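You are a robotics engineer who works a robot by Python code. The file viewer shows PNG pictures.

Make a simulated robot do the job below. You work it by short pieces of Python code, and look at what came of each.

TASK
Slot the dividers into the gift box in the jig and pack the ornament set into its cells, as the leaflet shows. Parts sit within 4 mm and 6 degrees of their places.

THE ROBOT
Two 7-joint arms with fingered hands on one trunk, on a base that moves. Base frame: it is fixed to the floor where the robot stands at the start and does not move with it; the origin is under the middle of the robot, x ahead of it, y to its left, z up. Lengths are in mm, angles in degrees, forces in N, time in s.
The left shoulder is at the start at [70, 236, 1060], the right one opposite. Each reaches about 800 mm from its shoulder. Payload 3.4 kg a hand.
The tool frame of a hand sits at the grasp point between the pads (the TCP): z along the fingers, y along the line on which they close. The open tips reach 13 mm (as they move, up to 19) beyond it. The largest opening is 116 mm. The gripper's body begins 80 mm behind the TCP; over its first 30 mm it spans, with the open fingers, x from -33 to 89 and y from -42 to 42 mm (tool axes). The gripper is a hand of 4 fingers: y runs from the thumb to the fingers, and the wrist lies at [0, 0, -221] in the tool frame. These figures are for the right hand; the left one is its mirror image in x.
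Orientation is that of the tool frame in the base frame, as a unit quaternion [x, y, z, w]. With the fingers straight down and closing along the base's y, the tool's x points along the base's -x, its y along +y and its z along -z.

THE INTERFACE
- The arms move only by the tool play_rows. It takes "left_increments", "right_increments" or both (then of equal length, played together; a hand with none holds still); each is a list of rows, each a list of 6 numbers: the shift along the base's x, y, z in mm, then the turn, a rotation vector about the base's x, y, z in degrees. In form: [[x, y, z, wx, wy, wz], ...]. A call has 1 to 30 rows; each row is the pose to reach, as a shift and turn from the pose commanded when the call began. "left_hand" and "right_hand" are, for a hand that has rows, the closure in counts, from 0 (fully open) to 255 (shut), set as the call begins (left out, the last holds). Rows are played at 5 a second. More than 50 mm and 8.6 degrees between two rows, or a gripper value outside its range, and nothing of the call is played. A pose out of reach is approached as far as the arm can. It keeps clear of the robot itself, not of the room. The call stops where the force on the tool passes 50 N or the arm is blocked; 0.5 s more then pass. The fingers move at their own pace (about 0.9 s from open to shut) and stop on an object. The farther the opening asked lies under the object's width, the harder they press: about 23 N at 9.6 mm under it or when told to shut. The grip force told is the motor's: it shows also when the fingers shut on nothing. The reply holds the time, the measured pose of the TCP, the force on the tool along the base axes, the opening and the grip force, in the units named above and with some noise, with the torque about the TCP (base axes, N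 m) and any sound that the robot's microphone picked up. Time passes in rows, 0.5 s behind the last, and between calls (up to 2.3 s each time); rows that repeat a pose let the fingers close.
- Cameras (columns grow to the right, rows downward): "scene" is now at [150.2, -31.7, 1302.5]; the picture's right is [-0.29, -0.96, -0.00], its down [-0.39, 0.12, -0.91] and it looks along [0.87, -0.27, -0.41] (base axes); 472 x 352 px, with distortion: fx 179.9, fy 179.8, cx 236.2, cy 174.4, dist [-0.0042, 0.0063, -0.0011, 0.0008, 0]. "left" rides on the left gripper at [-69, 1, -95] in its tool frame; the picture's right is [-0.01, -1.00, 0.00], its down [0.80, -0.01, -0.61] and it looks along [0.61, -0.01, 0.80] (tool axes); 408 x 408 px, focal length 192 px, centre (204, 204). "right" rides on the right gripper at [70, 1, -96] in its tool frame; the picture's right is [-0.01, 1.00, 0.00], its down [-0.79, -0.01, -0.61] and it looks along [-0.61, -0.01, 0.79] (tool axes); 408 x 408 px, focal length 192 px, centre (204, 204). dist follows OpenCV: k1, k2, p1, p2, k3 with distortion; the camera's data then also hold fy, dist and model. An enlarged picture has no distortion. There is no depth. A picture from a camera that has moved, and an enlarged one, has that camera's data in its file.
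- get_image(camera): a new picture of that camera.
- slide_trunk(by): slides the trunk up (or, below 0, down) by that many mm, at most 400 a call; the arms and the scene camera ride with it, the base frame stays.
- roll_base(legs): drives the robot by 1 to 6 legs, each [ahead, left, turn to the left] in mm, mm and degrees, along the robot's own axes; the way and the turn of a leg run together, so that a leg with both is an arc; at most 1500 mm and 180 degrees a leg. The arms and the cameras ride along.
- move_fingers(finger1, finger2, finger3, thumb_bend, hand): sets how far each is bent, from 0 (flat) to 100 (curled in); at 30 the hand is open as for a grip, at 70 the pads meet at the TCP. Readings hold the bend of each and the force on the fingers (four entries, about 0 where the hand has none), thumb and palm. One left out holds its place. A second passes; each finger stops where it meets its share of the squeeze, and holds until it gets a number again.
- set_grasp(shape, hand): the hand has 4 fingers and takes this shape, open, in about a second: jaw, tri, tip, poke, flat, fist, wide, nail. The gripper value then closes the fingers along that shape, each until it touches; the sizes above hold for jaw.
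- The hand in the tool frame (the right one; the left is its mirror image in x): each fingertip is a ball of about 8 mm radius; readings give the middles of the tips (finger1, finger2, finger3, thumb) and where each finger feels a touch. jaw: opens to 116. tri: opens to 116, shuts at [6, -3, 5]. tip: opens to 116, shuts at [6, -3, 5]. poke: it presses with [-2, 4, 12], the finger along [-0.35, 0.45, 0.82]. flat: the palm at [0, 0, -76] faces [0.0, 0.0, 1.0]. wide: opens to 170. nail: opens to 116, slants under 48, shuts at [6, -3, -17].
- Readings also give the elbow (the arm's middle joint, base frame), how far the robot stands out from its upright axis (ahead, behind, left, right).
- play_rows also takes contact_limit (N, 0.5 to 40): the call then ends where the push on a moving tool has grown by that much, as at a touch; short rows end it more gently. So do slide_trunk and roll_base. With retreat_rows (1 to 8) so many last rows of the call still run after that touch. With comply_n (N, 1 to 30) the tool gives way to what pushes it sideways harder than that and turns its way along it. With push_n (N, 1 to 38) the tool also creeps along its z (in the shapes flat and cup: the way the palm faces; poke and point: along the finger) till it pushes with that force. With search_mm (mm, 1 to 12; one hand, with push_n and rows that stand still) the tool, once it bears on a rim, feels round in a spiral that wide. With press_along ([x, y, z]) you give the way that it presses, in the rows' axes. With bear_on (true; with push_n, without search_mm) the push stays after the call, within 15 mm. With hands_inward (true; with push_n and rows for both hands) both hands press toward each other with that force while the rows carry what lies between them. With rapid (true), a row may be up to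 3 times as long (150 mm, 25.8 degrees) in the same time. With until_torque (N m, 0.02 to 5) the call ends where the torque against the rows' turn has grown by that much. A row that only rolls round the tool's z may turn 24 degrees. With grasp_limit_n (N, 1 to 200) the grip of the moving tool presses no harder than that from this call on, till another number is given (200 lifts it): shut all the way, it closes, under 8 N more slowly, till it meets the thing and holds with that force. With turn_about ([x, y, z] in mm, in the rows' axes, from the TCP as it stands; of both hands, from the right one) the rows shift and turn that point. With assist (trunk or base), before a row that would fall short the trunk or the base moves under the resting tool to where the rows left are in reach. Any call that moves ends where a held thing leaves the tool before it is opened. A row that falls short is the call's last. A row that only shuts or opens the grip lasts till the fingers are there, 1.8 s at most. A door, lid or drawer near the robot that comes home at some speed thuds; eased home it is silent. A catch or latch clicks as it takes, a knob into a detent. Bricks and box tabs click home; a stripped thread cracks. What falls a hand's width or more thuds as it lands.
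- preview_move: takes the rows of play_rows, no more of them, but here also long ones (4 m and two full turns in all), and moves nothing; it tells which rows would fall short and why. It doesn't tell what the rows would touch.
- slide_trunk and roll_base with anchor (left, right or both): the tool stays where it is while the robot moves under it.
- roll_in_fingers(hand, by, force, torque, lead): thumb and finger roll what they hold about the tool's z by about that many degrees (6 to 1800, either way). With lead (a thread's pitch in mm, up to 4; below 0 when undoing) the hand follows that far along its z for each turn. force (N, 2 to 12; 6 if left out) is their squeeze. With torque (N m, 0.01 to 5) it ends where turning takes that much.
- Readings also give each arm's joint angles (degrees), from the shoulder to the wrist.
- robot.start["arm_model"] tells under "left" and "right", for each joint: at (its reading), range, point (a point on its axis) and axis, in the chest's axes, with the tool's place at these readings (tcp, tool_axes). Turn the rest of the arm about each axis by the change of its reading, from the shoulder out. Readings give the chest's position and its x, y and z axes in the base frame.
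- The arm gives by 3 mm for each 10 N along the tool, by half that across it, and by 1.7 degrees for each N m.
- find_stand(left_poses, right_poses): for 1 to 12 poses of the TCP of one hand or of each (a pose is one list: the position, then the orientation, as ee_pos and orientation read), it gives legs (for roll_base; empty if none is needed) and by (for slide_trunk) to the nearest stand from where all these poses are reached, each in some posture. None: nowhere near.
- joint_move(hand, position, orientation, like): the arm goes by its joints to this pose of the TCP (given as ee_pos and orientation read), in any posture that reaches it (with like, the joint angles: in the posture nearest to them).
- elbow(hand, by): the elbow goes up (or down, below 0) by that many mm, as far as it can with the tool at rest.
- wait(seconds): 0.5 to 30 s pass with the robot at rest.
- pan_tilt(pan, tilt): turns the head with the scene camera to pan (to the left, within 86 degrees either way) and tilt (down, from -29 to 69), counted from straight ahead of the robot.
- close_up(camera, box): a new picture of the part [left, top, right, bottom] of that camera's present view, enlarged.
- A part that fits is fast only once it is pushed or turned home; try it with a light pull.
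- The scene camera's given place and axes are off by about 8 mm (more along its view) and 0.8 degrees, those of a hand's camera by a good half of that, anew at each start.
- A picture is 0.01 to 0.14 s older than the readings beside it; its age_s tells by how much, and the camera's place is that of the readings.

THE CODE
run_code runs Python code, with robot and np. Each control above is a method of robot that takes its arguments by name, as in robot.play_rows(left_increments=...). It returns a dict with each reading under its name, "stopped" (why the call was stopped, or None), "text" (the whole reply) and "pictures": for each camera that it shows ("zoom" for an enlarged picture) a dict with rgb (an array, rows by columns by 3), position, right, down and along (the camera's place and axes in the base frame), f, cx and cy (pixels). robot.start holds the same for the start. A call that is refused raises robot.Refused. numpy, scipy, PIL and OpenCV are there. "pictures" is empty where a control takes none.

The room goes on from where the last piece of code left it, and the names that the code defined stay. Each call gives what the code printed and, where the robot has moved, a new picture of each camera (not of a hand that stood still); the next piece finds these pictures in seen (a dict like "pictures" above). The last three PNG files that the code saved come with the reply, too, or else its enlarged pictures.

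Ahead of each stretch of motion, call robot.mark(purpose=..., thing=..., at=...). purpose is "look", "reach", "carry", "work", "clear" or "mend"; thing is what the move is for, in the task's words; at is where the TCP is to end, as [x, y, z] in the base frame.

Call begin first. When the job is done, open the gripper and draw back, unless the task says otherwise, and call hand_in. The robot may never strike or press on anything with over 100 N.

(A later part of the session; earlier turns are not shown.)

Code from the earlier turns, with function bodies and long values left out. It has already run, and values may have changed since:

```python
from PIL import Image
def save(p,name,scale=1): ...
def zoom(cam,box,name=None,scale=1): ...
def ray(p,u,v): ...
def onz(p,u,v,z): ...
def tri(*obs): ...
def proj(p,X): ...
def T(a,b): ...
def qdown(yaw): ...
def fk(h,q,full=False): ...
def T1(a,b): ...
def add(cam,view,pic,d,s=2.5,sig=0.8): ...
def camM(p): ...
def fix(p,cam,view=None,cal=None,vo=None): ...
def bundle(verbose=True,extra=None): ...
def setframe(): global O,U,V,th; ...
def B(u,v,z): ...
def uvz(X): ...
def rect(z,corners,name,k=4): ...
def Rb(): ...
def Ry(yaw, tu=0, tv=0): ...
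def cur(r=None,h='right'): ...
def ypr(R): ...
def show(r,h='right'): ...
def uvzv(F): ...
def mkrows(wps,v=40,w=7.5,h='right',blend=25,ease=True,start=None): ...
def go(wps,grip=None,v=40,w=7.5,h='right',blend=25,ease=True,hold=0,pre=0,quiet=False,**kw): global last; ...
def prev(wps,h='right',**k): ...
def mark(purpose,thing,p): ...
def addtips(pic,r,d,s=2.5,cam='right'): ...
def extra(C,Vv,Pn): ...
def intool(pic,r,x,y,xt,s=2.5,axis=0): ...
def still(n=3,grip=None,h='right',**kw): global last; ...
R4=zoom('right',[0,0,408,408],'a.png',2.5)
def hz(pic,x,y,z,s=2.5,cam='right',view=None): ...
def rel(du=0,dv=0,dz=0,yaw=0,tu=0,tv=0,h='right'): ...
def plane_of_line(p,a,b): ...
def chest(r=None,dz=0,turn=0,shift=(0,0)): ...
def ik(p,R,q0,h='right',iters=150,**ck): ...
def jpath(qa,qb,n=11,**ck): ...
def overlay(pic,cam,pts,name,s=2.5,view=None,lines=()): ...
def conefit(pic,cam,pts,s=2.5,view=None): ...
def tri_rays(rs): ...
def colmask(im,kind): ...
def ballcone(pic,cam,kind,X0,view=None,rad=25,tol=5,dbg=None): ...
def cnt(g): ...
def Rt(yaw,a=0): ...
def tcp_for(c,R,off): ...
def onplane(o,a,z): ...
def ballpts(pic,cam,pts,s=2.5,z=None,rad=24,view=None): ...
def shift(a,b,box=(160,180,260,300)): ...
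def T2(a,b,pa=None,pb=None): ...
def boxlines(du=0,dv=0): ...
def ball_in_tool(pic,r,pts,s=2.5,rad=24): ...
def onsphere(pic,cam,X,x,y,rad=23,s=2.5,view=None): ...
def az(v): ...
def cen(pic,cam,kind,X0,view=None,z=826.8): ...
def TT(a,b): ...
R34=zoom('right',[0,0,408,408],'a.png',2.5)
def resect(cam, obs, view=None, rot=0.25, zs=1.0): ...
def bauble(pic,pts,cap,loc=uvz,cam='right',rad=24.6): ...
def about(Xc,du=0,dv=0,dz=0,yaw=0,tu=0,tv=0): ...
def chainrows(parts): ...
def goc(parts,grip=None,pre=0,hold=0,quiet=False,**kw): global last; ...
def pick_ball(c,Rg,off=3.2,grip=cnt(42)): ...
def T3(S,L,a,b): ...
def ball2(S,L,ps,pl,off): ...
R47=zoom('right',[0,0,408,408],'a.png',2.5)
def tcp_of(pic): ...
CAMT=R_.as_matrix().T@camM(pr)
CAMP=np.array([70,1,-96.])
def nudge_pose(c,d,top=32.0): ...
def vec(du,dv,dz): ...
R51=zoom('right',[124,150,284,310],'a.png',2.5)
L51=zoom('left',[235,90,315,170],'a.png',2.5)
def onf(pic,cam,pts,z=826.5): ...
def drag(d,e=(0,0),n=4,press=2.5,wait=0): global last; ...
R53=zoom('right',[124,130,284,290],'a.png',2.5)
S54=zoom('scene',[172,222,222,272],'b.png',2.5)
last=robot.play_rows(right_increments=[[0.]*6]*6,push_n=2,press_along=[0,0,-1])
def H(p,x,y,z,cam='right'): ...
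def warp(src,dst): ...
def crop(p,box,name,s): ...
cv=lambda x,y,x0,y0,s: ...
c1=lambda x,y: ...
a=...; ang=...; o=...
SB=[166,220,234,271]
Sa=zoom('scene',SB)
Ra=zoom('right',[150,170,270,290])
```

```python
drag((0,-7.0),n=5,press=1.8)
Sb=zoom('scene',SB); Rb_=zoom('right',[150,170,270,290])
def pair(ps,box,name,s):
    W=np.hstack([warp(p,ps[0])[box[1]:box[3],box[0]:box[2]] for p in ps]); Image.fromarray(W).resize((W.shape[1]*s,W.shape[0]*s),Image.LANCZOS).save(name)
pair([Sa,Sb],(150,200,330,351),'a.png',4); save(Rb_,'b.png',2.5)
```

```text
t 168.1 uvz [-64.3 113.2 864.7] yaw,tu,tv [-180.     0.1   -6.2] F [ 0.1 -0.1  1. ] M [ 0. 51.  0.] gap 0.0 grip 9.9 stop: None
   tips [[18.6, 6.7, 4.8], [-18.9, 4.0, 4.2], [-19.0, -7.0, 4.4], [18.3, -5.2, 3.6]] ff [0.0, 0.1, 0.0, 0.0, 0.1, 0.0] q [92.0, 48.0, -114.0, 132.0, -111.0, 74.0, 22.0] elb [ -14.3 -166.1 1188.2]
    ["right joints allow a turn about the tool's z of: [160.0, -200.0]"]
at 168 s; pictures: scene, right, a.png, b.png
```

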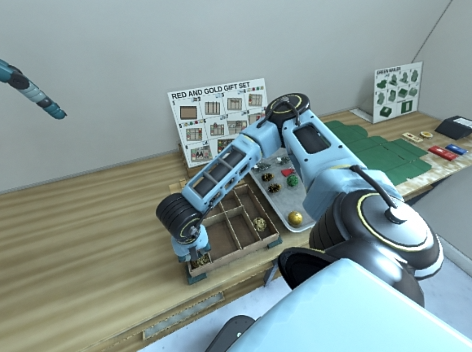

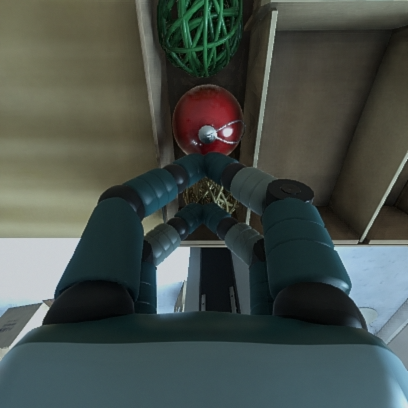

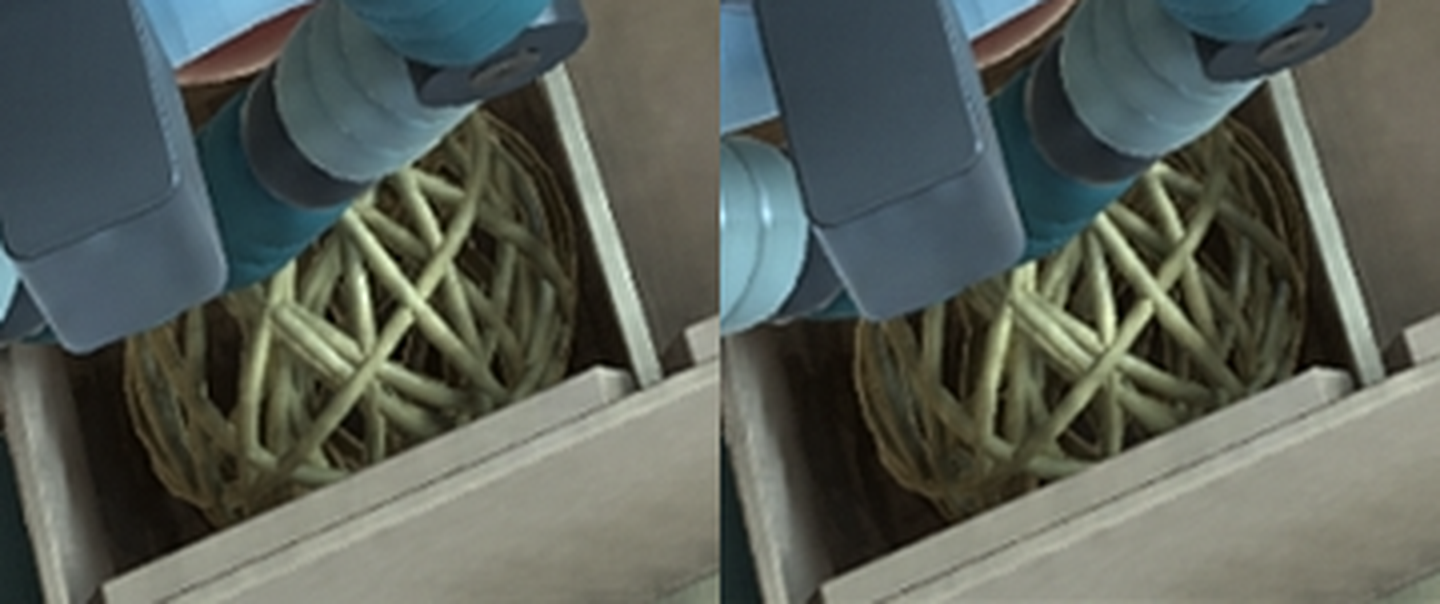

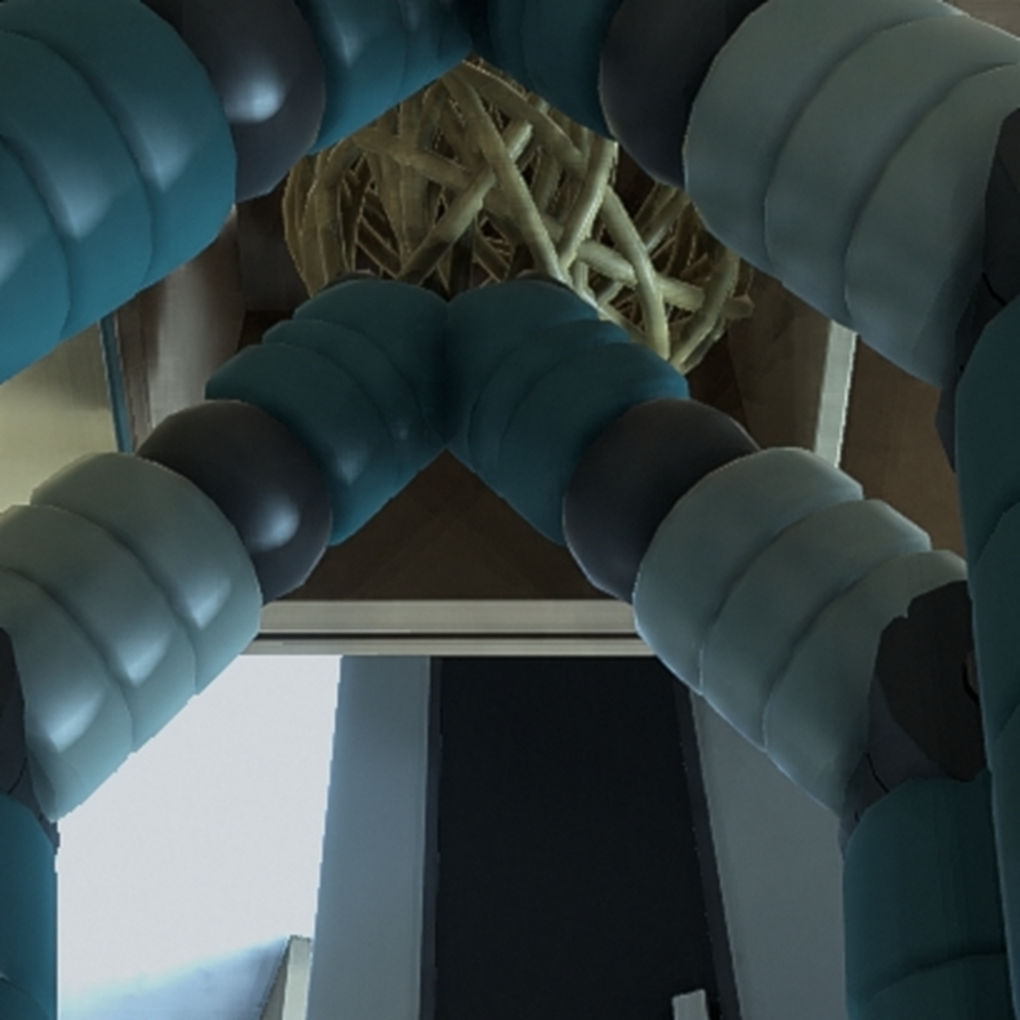

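```python
go([(rel(dz=8)[0],None)],v=10)
save(R34,'a.png',2.5); save(R47,'b.png',2.5); save(R4,'c.png',2.5)
print(CAMP,CAMT)
```

```text
t 169.0 uvz [-64.  113.4 872.3] yaw,tu,tv [-180.     0.    -6.3] F [-0.6 -1.   0.3] M [ 17. -37.  30.] gap 0.0 grip 9.9 stop: None
   tips [[18.6, 6.7, 4.8], [-18.9, 4.0, 4.2], [-19.0, -7.0, 4.4], [18.3, -5.2, 3.6]] ff [0.0, 0.0, 0.0, 0.0, 0.0, 0.0] q [93.0, 48.0, -114.0, 133.0, -110.0, 75.0, 22.0] elb [ -17.  -164.9 1191.2]
    ["right joints allow a turn about the tool's z of: [150.0, -200.0]"]
[ 70.   1. -96.] [[-0.  -0.8 -0.6]
 [ 1.  -0.  -0. ]
 [-0.  -0.6  0.8]]
at 169 s; pictures: scene, right, a.png, b.png, c.png
```

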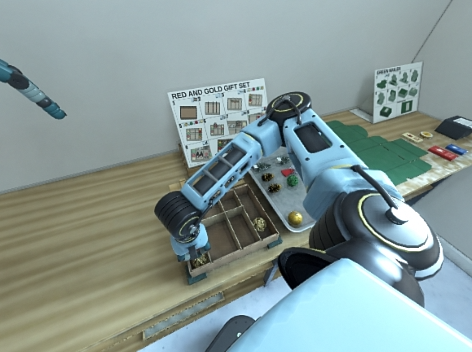

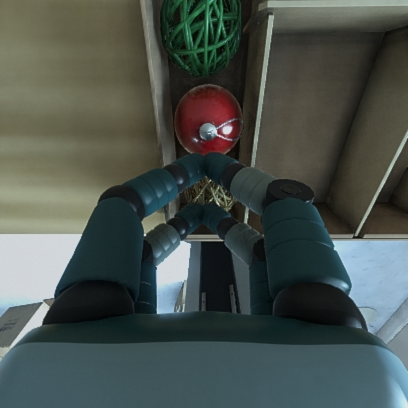

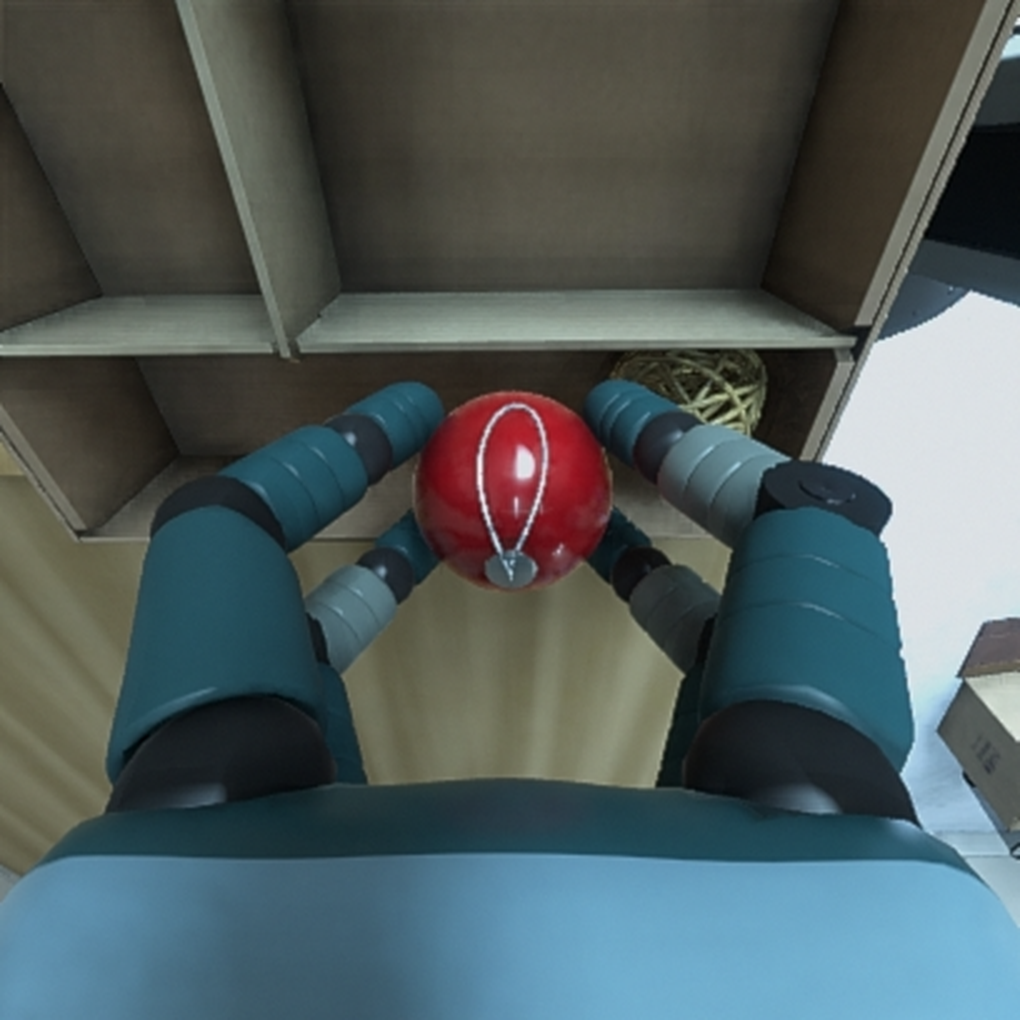

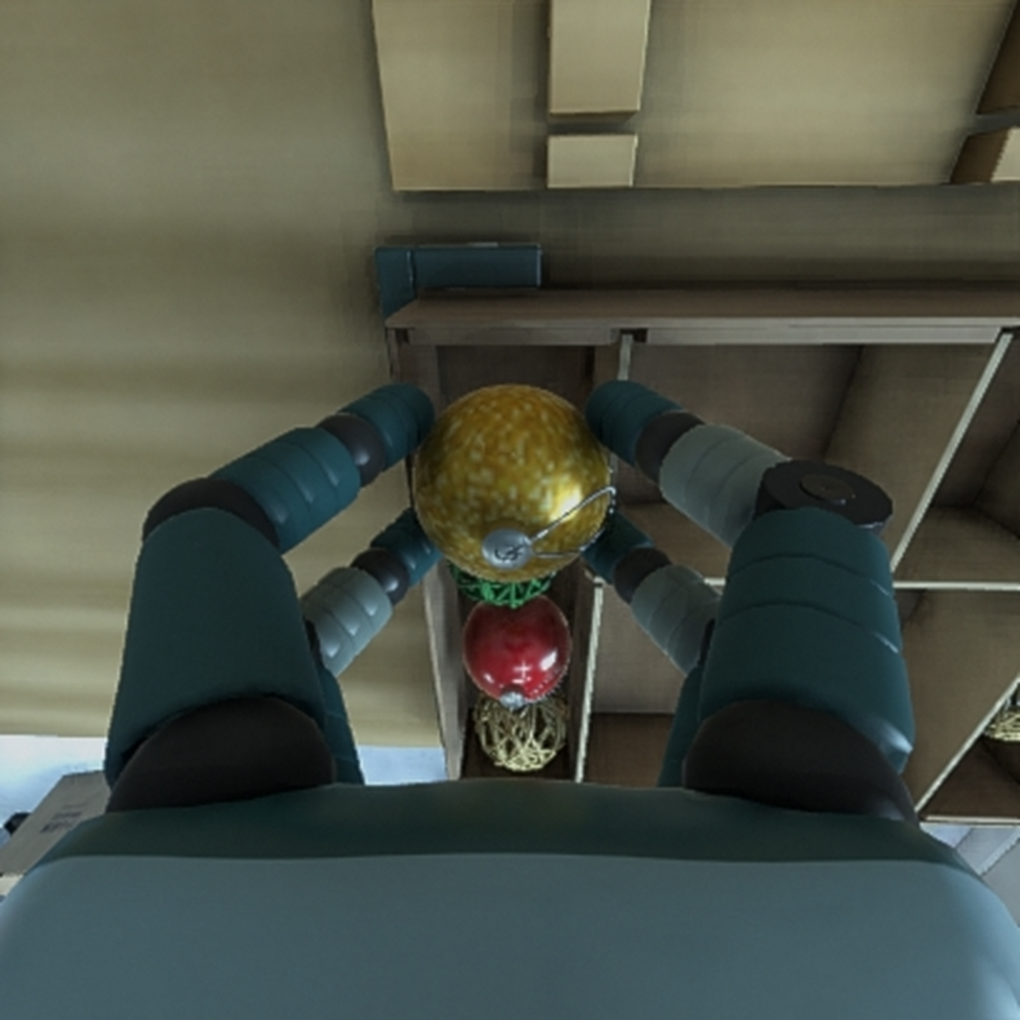

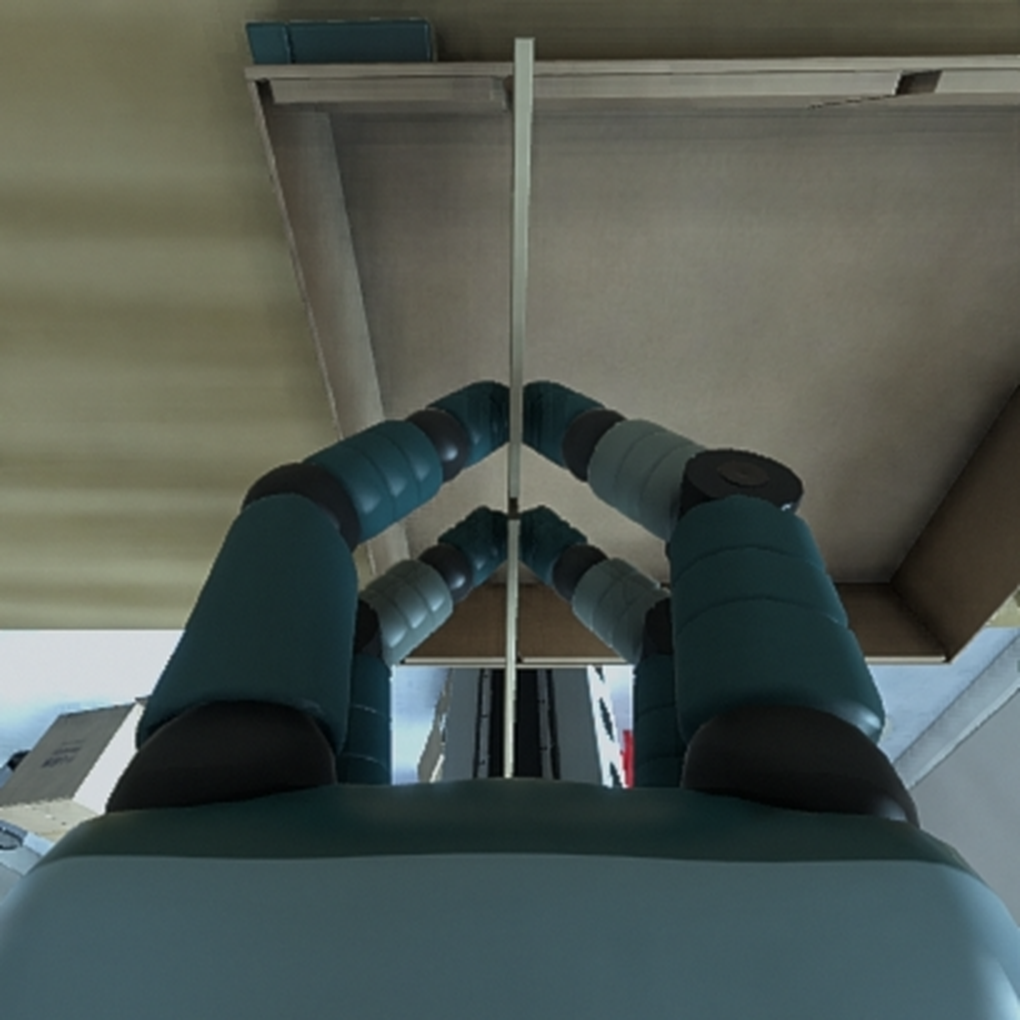

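```python
def toolray(px,py,f=192*2.5,c=510):
    d=CAMT@np.array([(px-c)/f,(py-c)/f,1.]); return CAMP,d
def onx(px,py,x):
    o,d=toolray(px,py); t=(x-o[0])/d[0]; return np.round(o+d*t,1),round(t/480,3)
print('closed tipL',onx(483,418,19),'DIP',onx(437,441,19),onx(586,443,19),'PIP',onx(303,520,19),'disc',onx(727,475,29.5))
print('g35 tip',onx(412,412,19),onx(616,411,19),'DIP',onx(358,447,19),onx(667,448,19),'PIP',onx(217,532,19),'disc',onx(826,490,29.5))
print('base',onx(222,790,19),onx(800,795,19))
print(last['text'])
```

```text
closed tipL (array([19. , -5.7,  6.8]), np.float64(0.235)) DIP (array([ 19. , -15.3,  -4. ]), np.float64(0.217)) (array([19. , 16.8, -5.6]), np.float64(0.214)) PIP (array([ 19. , -35.1, -31.3]), np.float64(0.172)) disc (array([ 29.5,  33.8, -34.5]), np.float64(0.153))
g35 tip (array([ 19. , -23. ,  10.4]), np.float64(0.241)) (array([19. , 26. ,  9.7]), np.float64(0.239)) DIP (array([ 19. , -31.9,  -6.3]), np.float64(0.213)) (array([19. , 33.5, -8.1]), np.float64(0.21)) PIP (array([ 19. , -48.5, -34.3]), np.float64(0.167)) disc (array([ 29.5,  46.6, -38.7]), np.float64(0.146))
base (array([ 19. , -28.3, -74.7]), np.float64(0.1)) (array([ 19. ,  28.9, -75.5]), np.float64(0.098))
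clock: 169.0
left_ee_pos: [985.8, 63.8, 1262.8]
left_orientation: [-0.119, 0.993, 0.001, -0.001]
left_force: [0.5, 0.1, 0.0]
left_moment: [0.02, 0.01, -0.05]
left_finger_gap: 115.9
left_gripper_force: 0.0
left_shape: jaw
left_bend: [30.0, 30.0, 30.0, 30.0]
left_finger forces: [0.0, 0.0, 0.1, 0.1, 0.0, 0.1]
left_fingertips: [[-19.1, 66.2, 4.1], [19.2, 66.4, 4.7], [19.2, -65.3, 5.3], [-19.2, -65.6, 5.2]]
left_joint angles: [127.5, -14.8, -102.4, 21.1, -55.4, 115.7, -50.0]
left_elbow: [733.9, 159.1, 1340.2]
right_ee_pos: [865.8, -101.1, 872.3]
right_orientation: [0.994, -0.094, 0.055, 0.005]
right_force: [-0.8, -0.9, 0.3]
right_moment: [0.01, -0.04, 0.03]
right_finger_gap: 0.0
right_gripper_force: 9.9
right_shape: jaw
right_bend: [71.0, 72.0, 71.0, 70.0]
right_finger forces: [0.0, 0.0, 0.0, 0.0, 0.0, 0.0]
right_fingertips: [[18.6, 6.7, 4.8], [-18.9, 4.0, 4.2], [-19.0, -7.0, 4.4], [18.3, -5.2, 3.6]]
right_joint angles: [93.2, 48.1, -113.8, 132.7, -109.6, 75.2, 22.3]
right_elbow: [859.6, -383.3, 1191.2]
right joints allow a turn about the tool's z of: [150.0, -200.0]
trunk travel left (down, up): [-697.0, 243.0]
robot x, y, heading: [495.3, -38.0, 13.5]
stands out: [596.0, 263.0, 299.0, 493.0]
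chest position: [499.9, -40.0, 1188.8]
chest axes: [[0.9718, 0.2359, -0.0027], [-0.2359, 0.9718, 0.001], [0.0028, -0.0004, 1.0]]
head pan, tilt: [-48.0, 46.1]
at 169 s; pictures: none, as the robot has not moved
```

```python
def fchain(y):
    # finger chain (y,z,r) in the tool frame for a tip centre at y
    dip=(np.interp(y,[6,25,66],[16,32.7,67]),np.interp(y,[6,25,66],[-5,-7.2,-9.5]))
    pip=(np.interp(y,[6,25,66],[34.5,47.5,68]),np.interp(y,[6,25,66],[-33,-36.5,-42]))
    J=np.array([[y,4.6,8.],[*dip,8.],[*pip,10.],[28.5,-75,11.]]); out=[]
    for a,b,n in ((0,1,4),(1,2,10),(2,3,6)):
        for t in np.linspace(0,1,n,endpoint=False): out.append(J[a]*(1-t)+J[b]*t)
    return np.array(out)
def hand_spheres(p,R,gap,gap2=None):
    M=(Rb().inv()*R).as_matrix(); S_=[]
    for sx in (19,-19):
        for sy,g in ((1,gap),(-1,gap if gap2 is None else gap2)):
            C=fchain(g/2+8); P=np.column_stack([np.full(len(C),sx),sy*C[:,0],C[:,1]])@M.T+np.array(p); S_.append(np.column_stack([P,C[:,2]]))
    return S_
WALLS={'frontliner':((-113.2,-141.5,800),(-107.2,141.5,854.2)),'frontwall':((-113.2,-141.5,800),(-111,141.5,855.2)),'backliner':((107.2,-141.5,800),(113.2,141.5,854.2)),'backwall':((111,-141.5,800),(113.2,141.5,855.2)),
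'leftwall':((-113,139.3,800),(113,141.5,855.2)),'rightwall':((-113,-141.5,800),(113,-139.3,855.2)),'d1':((-110,79.5,800),(110,81.8,853.8)),'d2':((-110,-14.9,800),(110,-12.5,853.8)),'d3':((-110,-81.8,800),(110,-79.5,853.8)),'cross':((28.1,-86,800),(30.5,86,853.8)),'floor':((-113,-141,790),(113,141,803.3))}
def clear(p,R,gap,balls={},gap2=None,walls=None):
    S_=np.vstack(hand_spheres(p,R,gap,gap2)); out={}
    for n,(lo,hi) in (walls or WALLS).items():
        d=np.maximum(np.maximum(np.array(lo)-S_[:,:3],S_[:,:3]-np.array(hi)),0); out[n]=(np.linalg.norm(d,axis=1)-S_[:,3]).min()
    for n,(c,r) in balls.items(): out[n]=(np.linalg.norm(S_[:,:3]-np.array(c),axis=1)-S_[:,3]-r).min()
    return {k:round(float(v),1) for k,v in sorted(out.items(),key=lambda kv:kv[1]) if v<6}
cS=np.array([-81.2,107.6,827.3]); cR=np.array([-26.5,109.8,827.9]); cG=np.array([26.3,114.1,827.3]); cY=np.array([80.8,110.8,827.9])
for tau in (10,15,20):
  for h in (15,17,19):
    for phi in (0,4):
        R=Ry(90,-phi,tau); y=np.sqrt(32.1**2-19**2-h*h); p=np.array(tcp_for(cS,R,[0,0,h+4.6]))
        print(tau,h,phi,'gap %.1f'%(2*y-16),np.round(p,1),clear(p,R,2*y-16,{'red':(cR,24.6)}),'| end',clear(p+[1,2.7,0.5],R,2*y-16+3,{'red':(cR,24.6)}))
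```

```text
10 15 0 gap 26.2 [-77.8 107.6 846.6] {'frontliner': -4.6, 'frontwall': -1.6, 'd1': -1.6, 'red': 1.3, 'leftwall': 4.1} | end {'frontliner': -4.5, 'frontwall': -1.3, 'red': 1.0, 'd1': 1.1, 'leftwall': 1.5}
10 15 4 gap 26.2 [-77.8 109.  846.6] {'frontliner': -4.8, 'frontwall': -2.3, 'd1': -0.2, 'red': 1.4, 'leftwall': 1.7} | end {'frontliner': -5.1, 'frontwall': -2.2, 'leftwall': -0.8, 'red': 0.9, 'd1': 2.5}
10 17 0 gap 23.0 [-77.4 107.6 848.6] {'frontliner': -2.4, 'd1': -1.4, 'frontwall': 0.6, 'red': 3.2, 'leftwall': 4.3} | end {'frontliner': -2.2, 'frontwall': 0.8, 'd1': 1.3, 'leftwall': 1.6, 'red': 2.9}
10 17 4 gap 23.0 [-77.5 109.1 848.5] {'frontliner': -3.0, 'frontwall': -0.2, 'd1': -0.1, 'leftwall': 1.9, 'red': 3.3} | end {'frontliner': -3.0, 'leftwall': -0.7, 'frontwall': 0.0, 'd1': 2.6, 'red': 2.8}
10 19 0 gap 19.1 [-77.1 107.6 850.5] {'d1': -1.3, 'frontliner': 0.2, 'frontwall': 3.1, 'leftwall': 4.5, 'red': 5.3} | end {'frontliner': 0.4, 'd1': 1.4, 'leftwall': 1.8, 'frontwall': 3.3, 'red': 5.0}
10 19 4 gap 19.1 [-77.1 109.2 850.5] {'frontliner': -0.5, 'd1': 0.1, 'leftwall': 2.1, 'frontwall': 2.3, 'red': 5.4} | end {'leftwall': -0.6, 'frontliner': -0.5, 'frontwall': 2.5, 'd1': 2.7, 'red': 4.9}
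15 15 0 gap 26.2 [-76.1 107.6 846.2] {'d1': -1.9, 'red': -1.6, 'frontliner': -1.5, 'frontwall': 1.8, 'leftwall': 3.9} | end {'red': -1.8, 'frontliner': -1.3, 'd1': 0.8, 'leftwall': 1.2, 'frontwall': 1.7}
15 15 4 gap 26.2 [-76.1 109.  846.2] {'frontliner': -2.2, 'red': -1.4, 'd1': -0.3, 'frontwall': 1.0, 'leftwall': 1.3} | end {'frontliner': -2.1, 'red': -2.0, 'leftwall': -1.4, 'frontwall': 1.3, 'd1': 2.4}
15 17 0 gap 23.0 [-75.6 107.6 848.2] {'d1': -1.8, 'red': 0.2, 'frontliner': 0.8, 'frontwall': 3.9, 'leftwall': 4.0} | end {'red': -0.0, 'frontliner': 0.9, 'd1': 1.0, 'leftwall': 1.4, 'frontwall': 4.0}
15 17 4 gap 23.0 [-75.6 109.1 848.1] {'d1': -0.2, 'frontliner': 0.0, 'red': 0.4, 'leftwall': 1.5, 'frontwall': 3.2} | end {'leftwall': -1.2, 'red': -0.3, 'frontliner': 0.2, 'd1': 2.5, 'frontwall': 3.4}
15 19 0 gap 19.1 [-75.1 107.6 850.1] {'d1': -1.6, 'red': 2.3, 'frontliner': 3.3, 'leftwall': 4.2} | end {'d1': 1.1, 'leftwall': 1.5, 'red': 2.0, 'frontliner': 3.4}
15 19 4 gap 19.1 [-75.1 109.2 850. ] {'d1': -0.0, 'leftwall': 1.6, 'red': 2.4, 'frontliner': 2.5, 'frontwall': 5.7} | end {'leftwall': -0.9, 'red': 1.7, 'd1': 2.7, 'frontliner': 2.7, 'frontwall': 5.8}
20 15 0 gap 26.2 [-74.5 107.6 845.7] {'red': -4.7, 'd1': -2.3, 'frontliner': 1.5, 'leftwall': 3.5, 'frontwall': 4.8} | end {'red': -4.5, 'd1': 0.5, 'leftwall': 0.8, 'frontliner': 1.4, 'frontwall': 4.9}
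20 15 4 gap 26.2 [-74.5 108.9 845.7] {'red': -4.3, 'd1': -0.4, 'leftwall': 0.7, 'frontliner': 0.8, 'frontwall': 4.2} | end {'red': -4.9, 'leftwall': -2.0, 'frontliner': 0.9, 'd1': 2.3, 'frontwall': 4.2}
20 17 0 gap 23.0 [-73.8 107.6 847.6] {'red': -2.9, 'd1': -2.1, 'leftwall': 3.7, 'frontliner': 3.7} | end {'red': -2.9, 'd1': 0.6, 'leftwall': 1.0, 'frontliner': 3.7}
20 17 4 gap 23.0 [-73.8 109.1 847.5] {'red': -2.6, 'd1': -0.2, 'leftwall': 0.9, 'frontliner': 3.1} | end {'red': -3.3, 'leftwall': -1.7, 'd1': 2.5, 'frontliner': 3.1}
20 19 0 gap 19.1 [-73.1 107.6 849.5] {'d1': -1.9, 'red': -1.0, 'leftwall': 3.9} | end {'red': -1.0, 'd1': 0.8, 'leftwall': 1.2}
20 19 4 gap 19.1 [-73.1 109.2 849.4] {'red': -0.7, 'd1': -0.1, 'leftwall': 1.1, 'frontliner': 5.7} | end {'leftwall': -1.5, 'red': -1.4, 'd1': 2.6, 'frontliner': 5.7}
at 169 s; pictures: none, as the robot has not moved
```

```python
Rg=Ry(90,-3,14.5); pg=np.array(tcp_for(cS,Rg,[0,0,18.3+4.6])); print(pg,clear(pg,Rg,24,{'red':(cR,24.6)}))
OFFb=np.array([-0.5,2.0,0])
ax=uvzv(Rg.apply([0,0,-1.]))
hov=pg+OFFb+[0,0,20]
mark('mend','straw ball, left column',pg+OFFb)
go([((-67,112,882),Ry(150,0,0)),(tuple(hov+[0,0,8]),Ry(105,-2,11)),(tuple(hov),Rg)],grip=cnt(25),v=15,blend=4)
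Rh=robot.get_image(camera='right')['pictures']['right']; save(Rh,'a.png',2.5)
Rz=zoom('right',[124,124,284,284],'b.png',2.5)
Sc=zoom('scene',SB,'c.png',2.5)
```

```text
[-75.5 108.8 849.4] {'d1': -0.4, 'frontliner': 0.5, 'red': 0.9, 'leftwall': 2.2, 'frontwall': 3.5}
t 172.4 uvz [-74.3 110.5 870. ] yaw,tu,tv [90.  -3.5 14.4] F [-0.1  0.1  0.8] M [ -8. -12. -20.] gap 26.1 grip 0.1 stop: None
   tips [[18.2, 20.8, 5.2], [-19.0, 19.7, 3.6], [-19.2, -20.9, 3.6], [18.4, -21.0, 4.9]] ff [0.1, 0.0, 0.0, 0.1, 0.0, 0.1] q [87.0, 49.0, -106.0, 119.0, -86.0, 77.0, 93.0] elb [ -18.5 -167.8 1172. ]
    ["right joints allow a turn about the tool's z of: [80.0, -260.0]"]
at 172 s; pictures: scene, right, a.png, b.png, c.png
```

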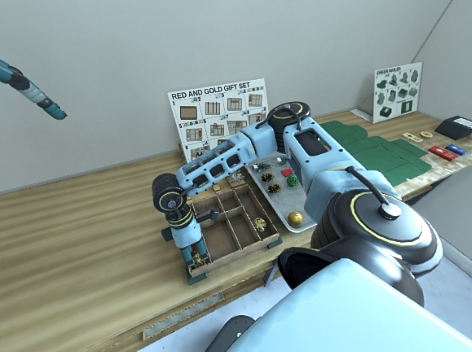

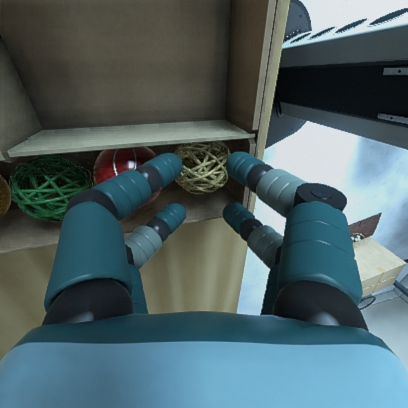

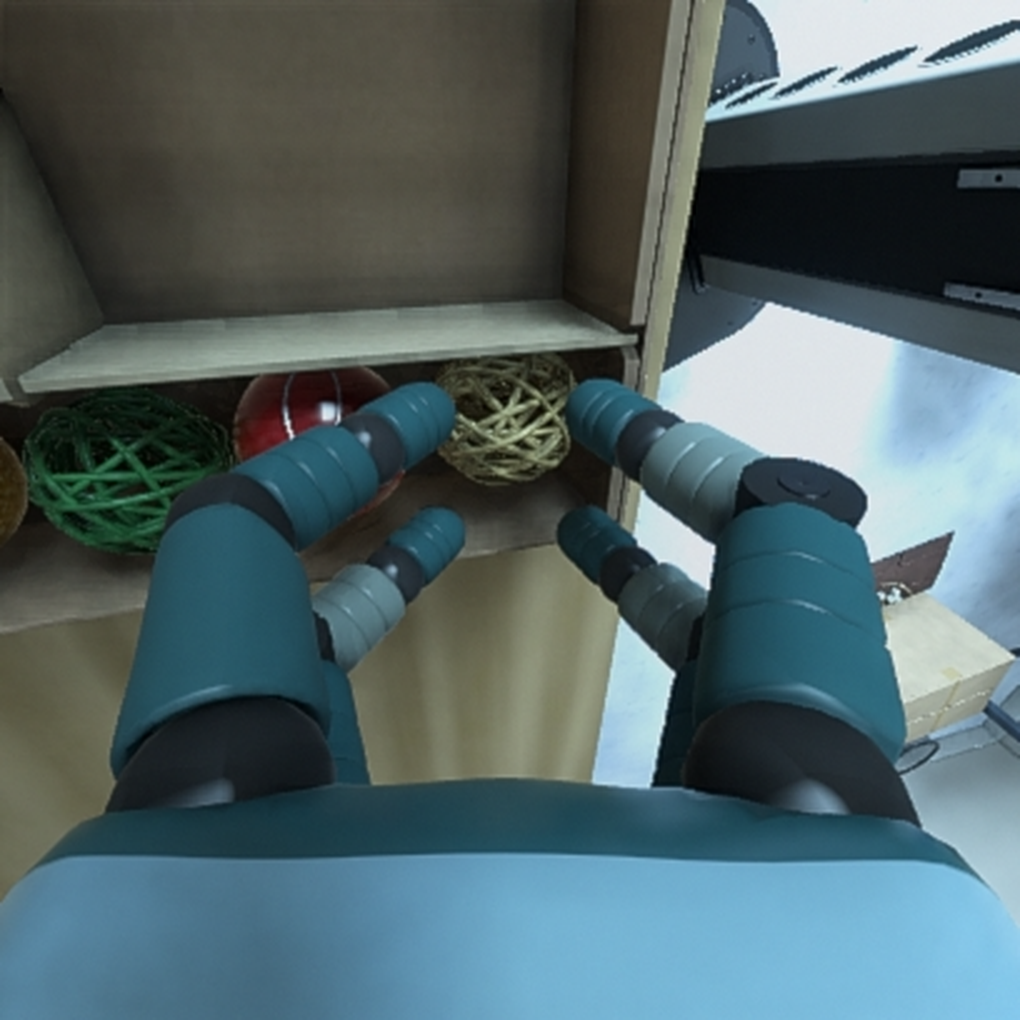

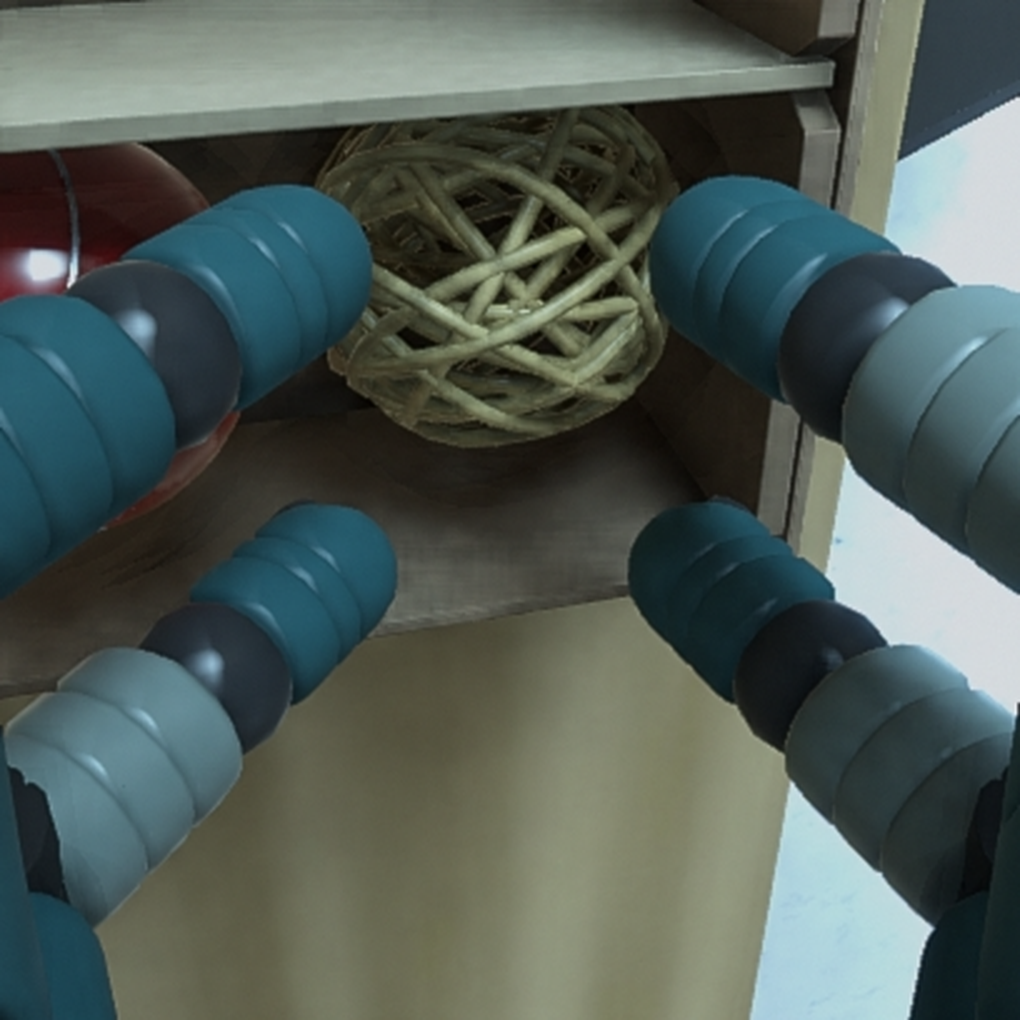

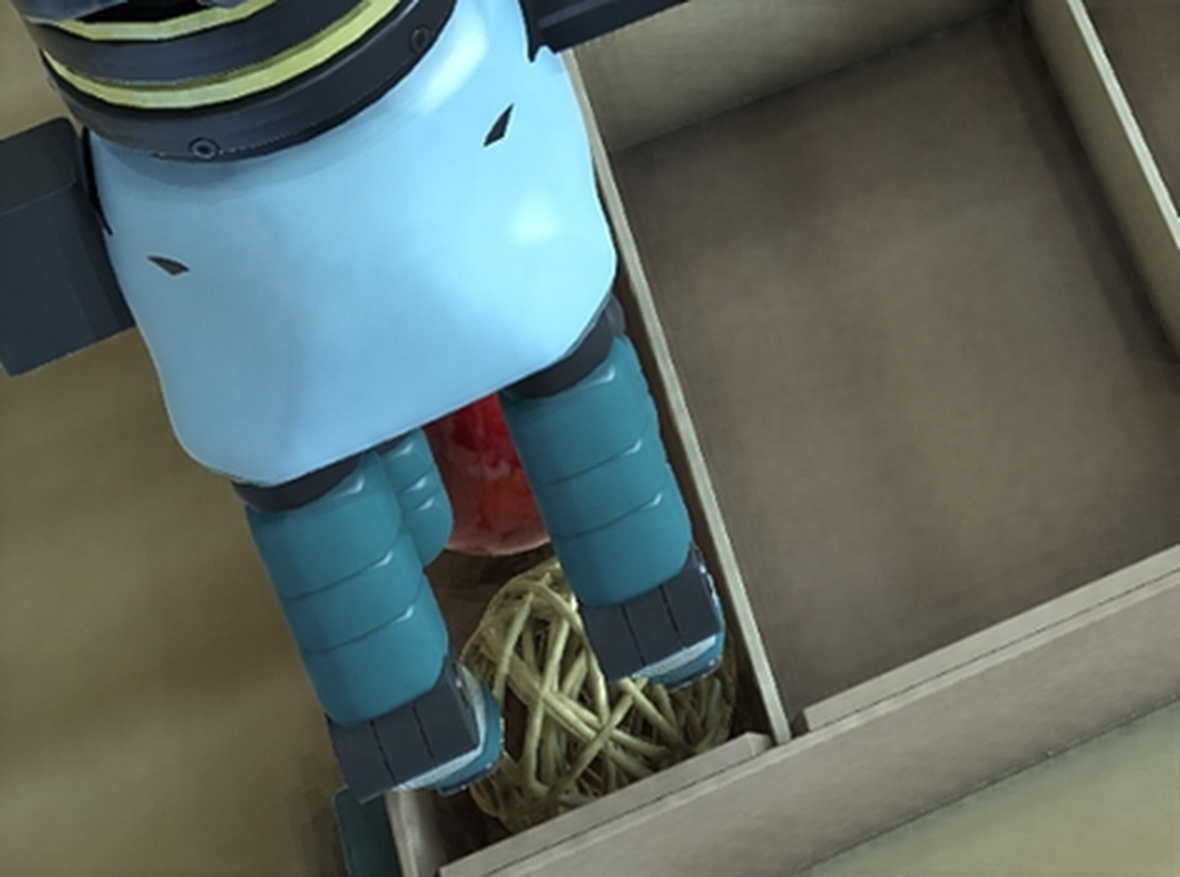

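```python
print('d1 far edge',H(Rz,0,152,853.8),H(Rz,830,85,853.8),'near',H(Rz,0,128,853.8),H(Rz,830,60,853.8))
print('liner',H(Rz,803,135,854.2),H(Rz,760,505,854.2),H(Rh,633,322,854.2),'wall outer',H(Rz,0,697,855.2),H(Rz,625,598,855.2),'floor',H(Rh,563,298,803.3),H(Rh,105,323,803.3))
o,a,ang=conefit(Rz,'right',[(316,185),(345,135),(330,365),(400,425),(480,447),(560,432),(630,398),(665,340),(678,195),(665,155),(630,108)])
X=onplane(o,a,827.3); print('ball',np.round(uvz(X),1),np.linalg.norm(X-o)*np.sin(ang),np.round(uvz(o+a*24.1/np.sin(ang)),1))
pt,Rt_=tcp_of(Rz); print('tcp of pic',np.round(uvz(pt),1),np.round(ypr(Rt_),1))
for nm,(x,y) in {'near rear':(295,262),'near front':(727,255),'far rear':(335,566),'far front':(692,563)}.items():
    o,d=ray(fix(Rz,'right'),x/2.5,y/2.5); o=Rt_.inv().apply(o-pt); d=Rt_.inv().apply(d); t=(4.5-o[2])/d[2]; print(nm,np.round(o+t*d,1))
```

```text
d1 far edge [-31.6  79.9 853.8] [-111.2   80.1  853.8] near [-32.1  77.9 853.8] [-110.8   77.7  853.8]
liner [-108.7   84.8  854.2] [-109.1  130.5  854.2] [-109.5   74.7  854.2] wall outer [-17.9 139.9 855.2] [-91.7 140.7 855.2] floor [-109.2   77.9  803.3] [ 26.9  77.1 803.3]
ball [-82.4 106.1 827.3] 23.875873020180297 [-82.7 106.6 826. ]
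tcp of pic [-73.9 111.6 870.1] [90.1 -3.2 14.4]
near rear [ 21.8 -19.8   4.5]
near front [22.1 19.4  4.5]
far rear [-14.1 -19.6   4.5]
far front [-14.   19.    4.5]
at 172 s; pictures: none, as the robot has not moved
```

```python
print('d1',H(Sc,783,738,853.8,'scene'),H(Sc,575,62,853.8,'scene'),'wall in',H(Sc,422,870,855.2,'scene'),'liner',H(Sc,440,863,854.2,'scene'),H(Sc,750,732,854.2,'scene'))
p,R=cur()
for sx,(x,y) in ((-19,(400,748)),(19,(647,622))):
    Xm=uvz(p+R.apply([sx,53,-40])); print(np.round(Xm,1),H(Sc,x,y,Xm[2],'scene'))
L2=zoom('left',[225,130,285,190],'a.png',2.5)
pts={}
for i,S_ in enumerate(hand_spheres(uvz(p),R,26)):
    for j in (0,4,14): pts['%d.%d'%(i,j)]=B(*S_[j,:3])
overlay(L2,'left',pts,'a.png',lines=boxlines()); overlay(Sc,'scene',pts,'b.png',lines=boxlines())
```

```text
d1 [-112.8   81.   853.8] [ 19.5  80.1 853.8] wall in [-109.5  139.7  855.2] liner [-109.3  136.9  854.2] [-109.9   85.7  854.2]
[-116.   131.7  920.8] [-115.7  132.4  920.8]
[-115.5   93.8  922.9] [-113.7   95.2  922.9]
at 172 s; pictures: a.png, b.png
```

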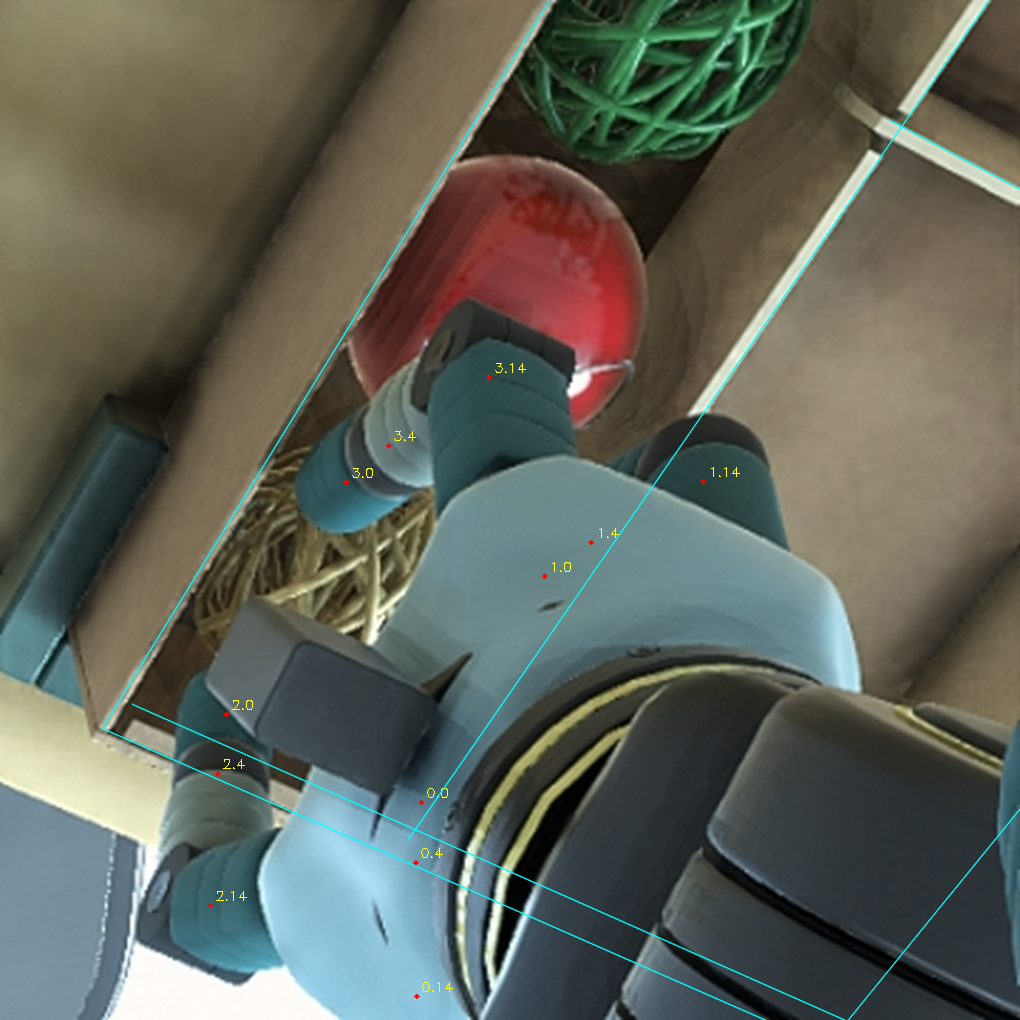

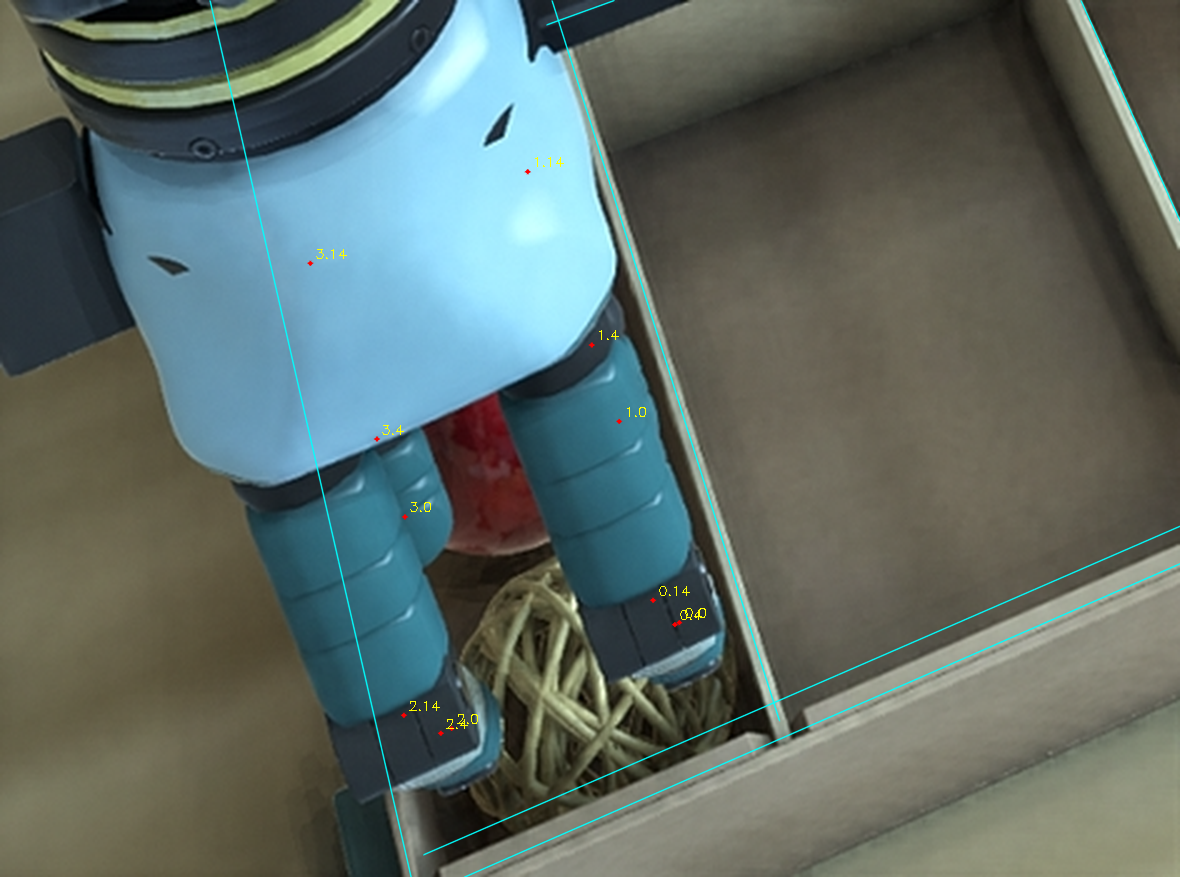

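```python
p,R=cur(); p=uvz(p)
go([((p[0]-3.0,p[1]-1.4,p[2]-6),None),((p[0]-3.0,p[1]-1.4,849.0),None)],grip=cnt(21.8),v=6,blend=2,contact_limit=2.0)
Rz=zoom('right',[124,124,284,284],'a.png',2.5)
Sc=zoom('scene',SB,'b.png',2.5); L2=zoom('left',[225,130,285,190],'c.png',2.5)
```

```text
t 174.1 uvz [-80.5 110.  849. ] yaw,tu,tv [90.  -3.3 14.6] F [-0.3  0.1 -0.2] M [-6. 29. 30.] gap 22.1 grip 0.0 stop: None
   tips [[18.4, 19.1, 4.6], [-18.8, 18.4, 3.1], [-19.4, -18.8, 5.4], [18.6, -19.3, 5.5]] ff [0.0, 0.0, 0.0, 0.0, 0.0, 0.0] q [84.0, 48.0, -108.0, 118.0, -89.0, 75.0, 92.0] elb [ -17.6 -166.9 1163.4]
    ["right joints allow a turn about the tool's z of: [80.0, -260.0]"]
at 174 s; pictures: scene, right, a.png, b.png, c.png
```

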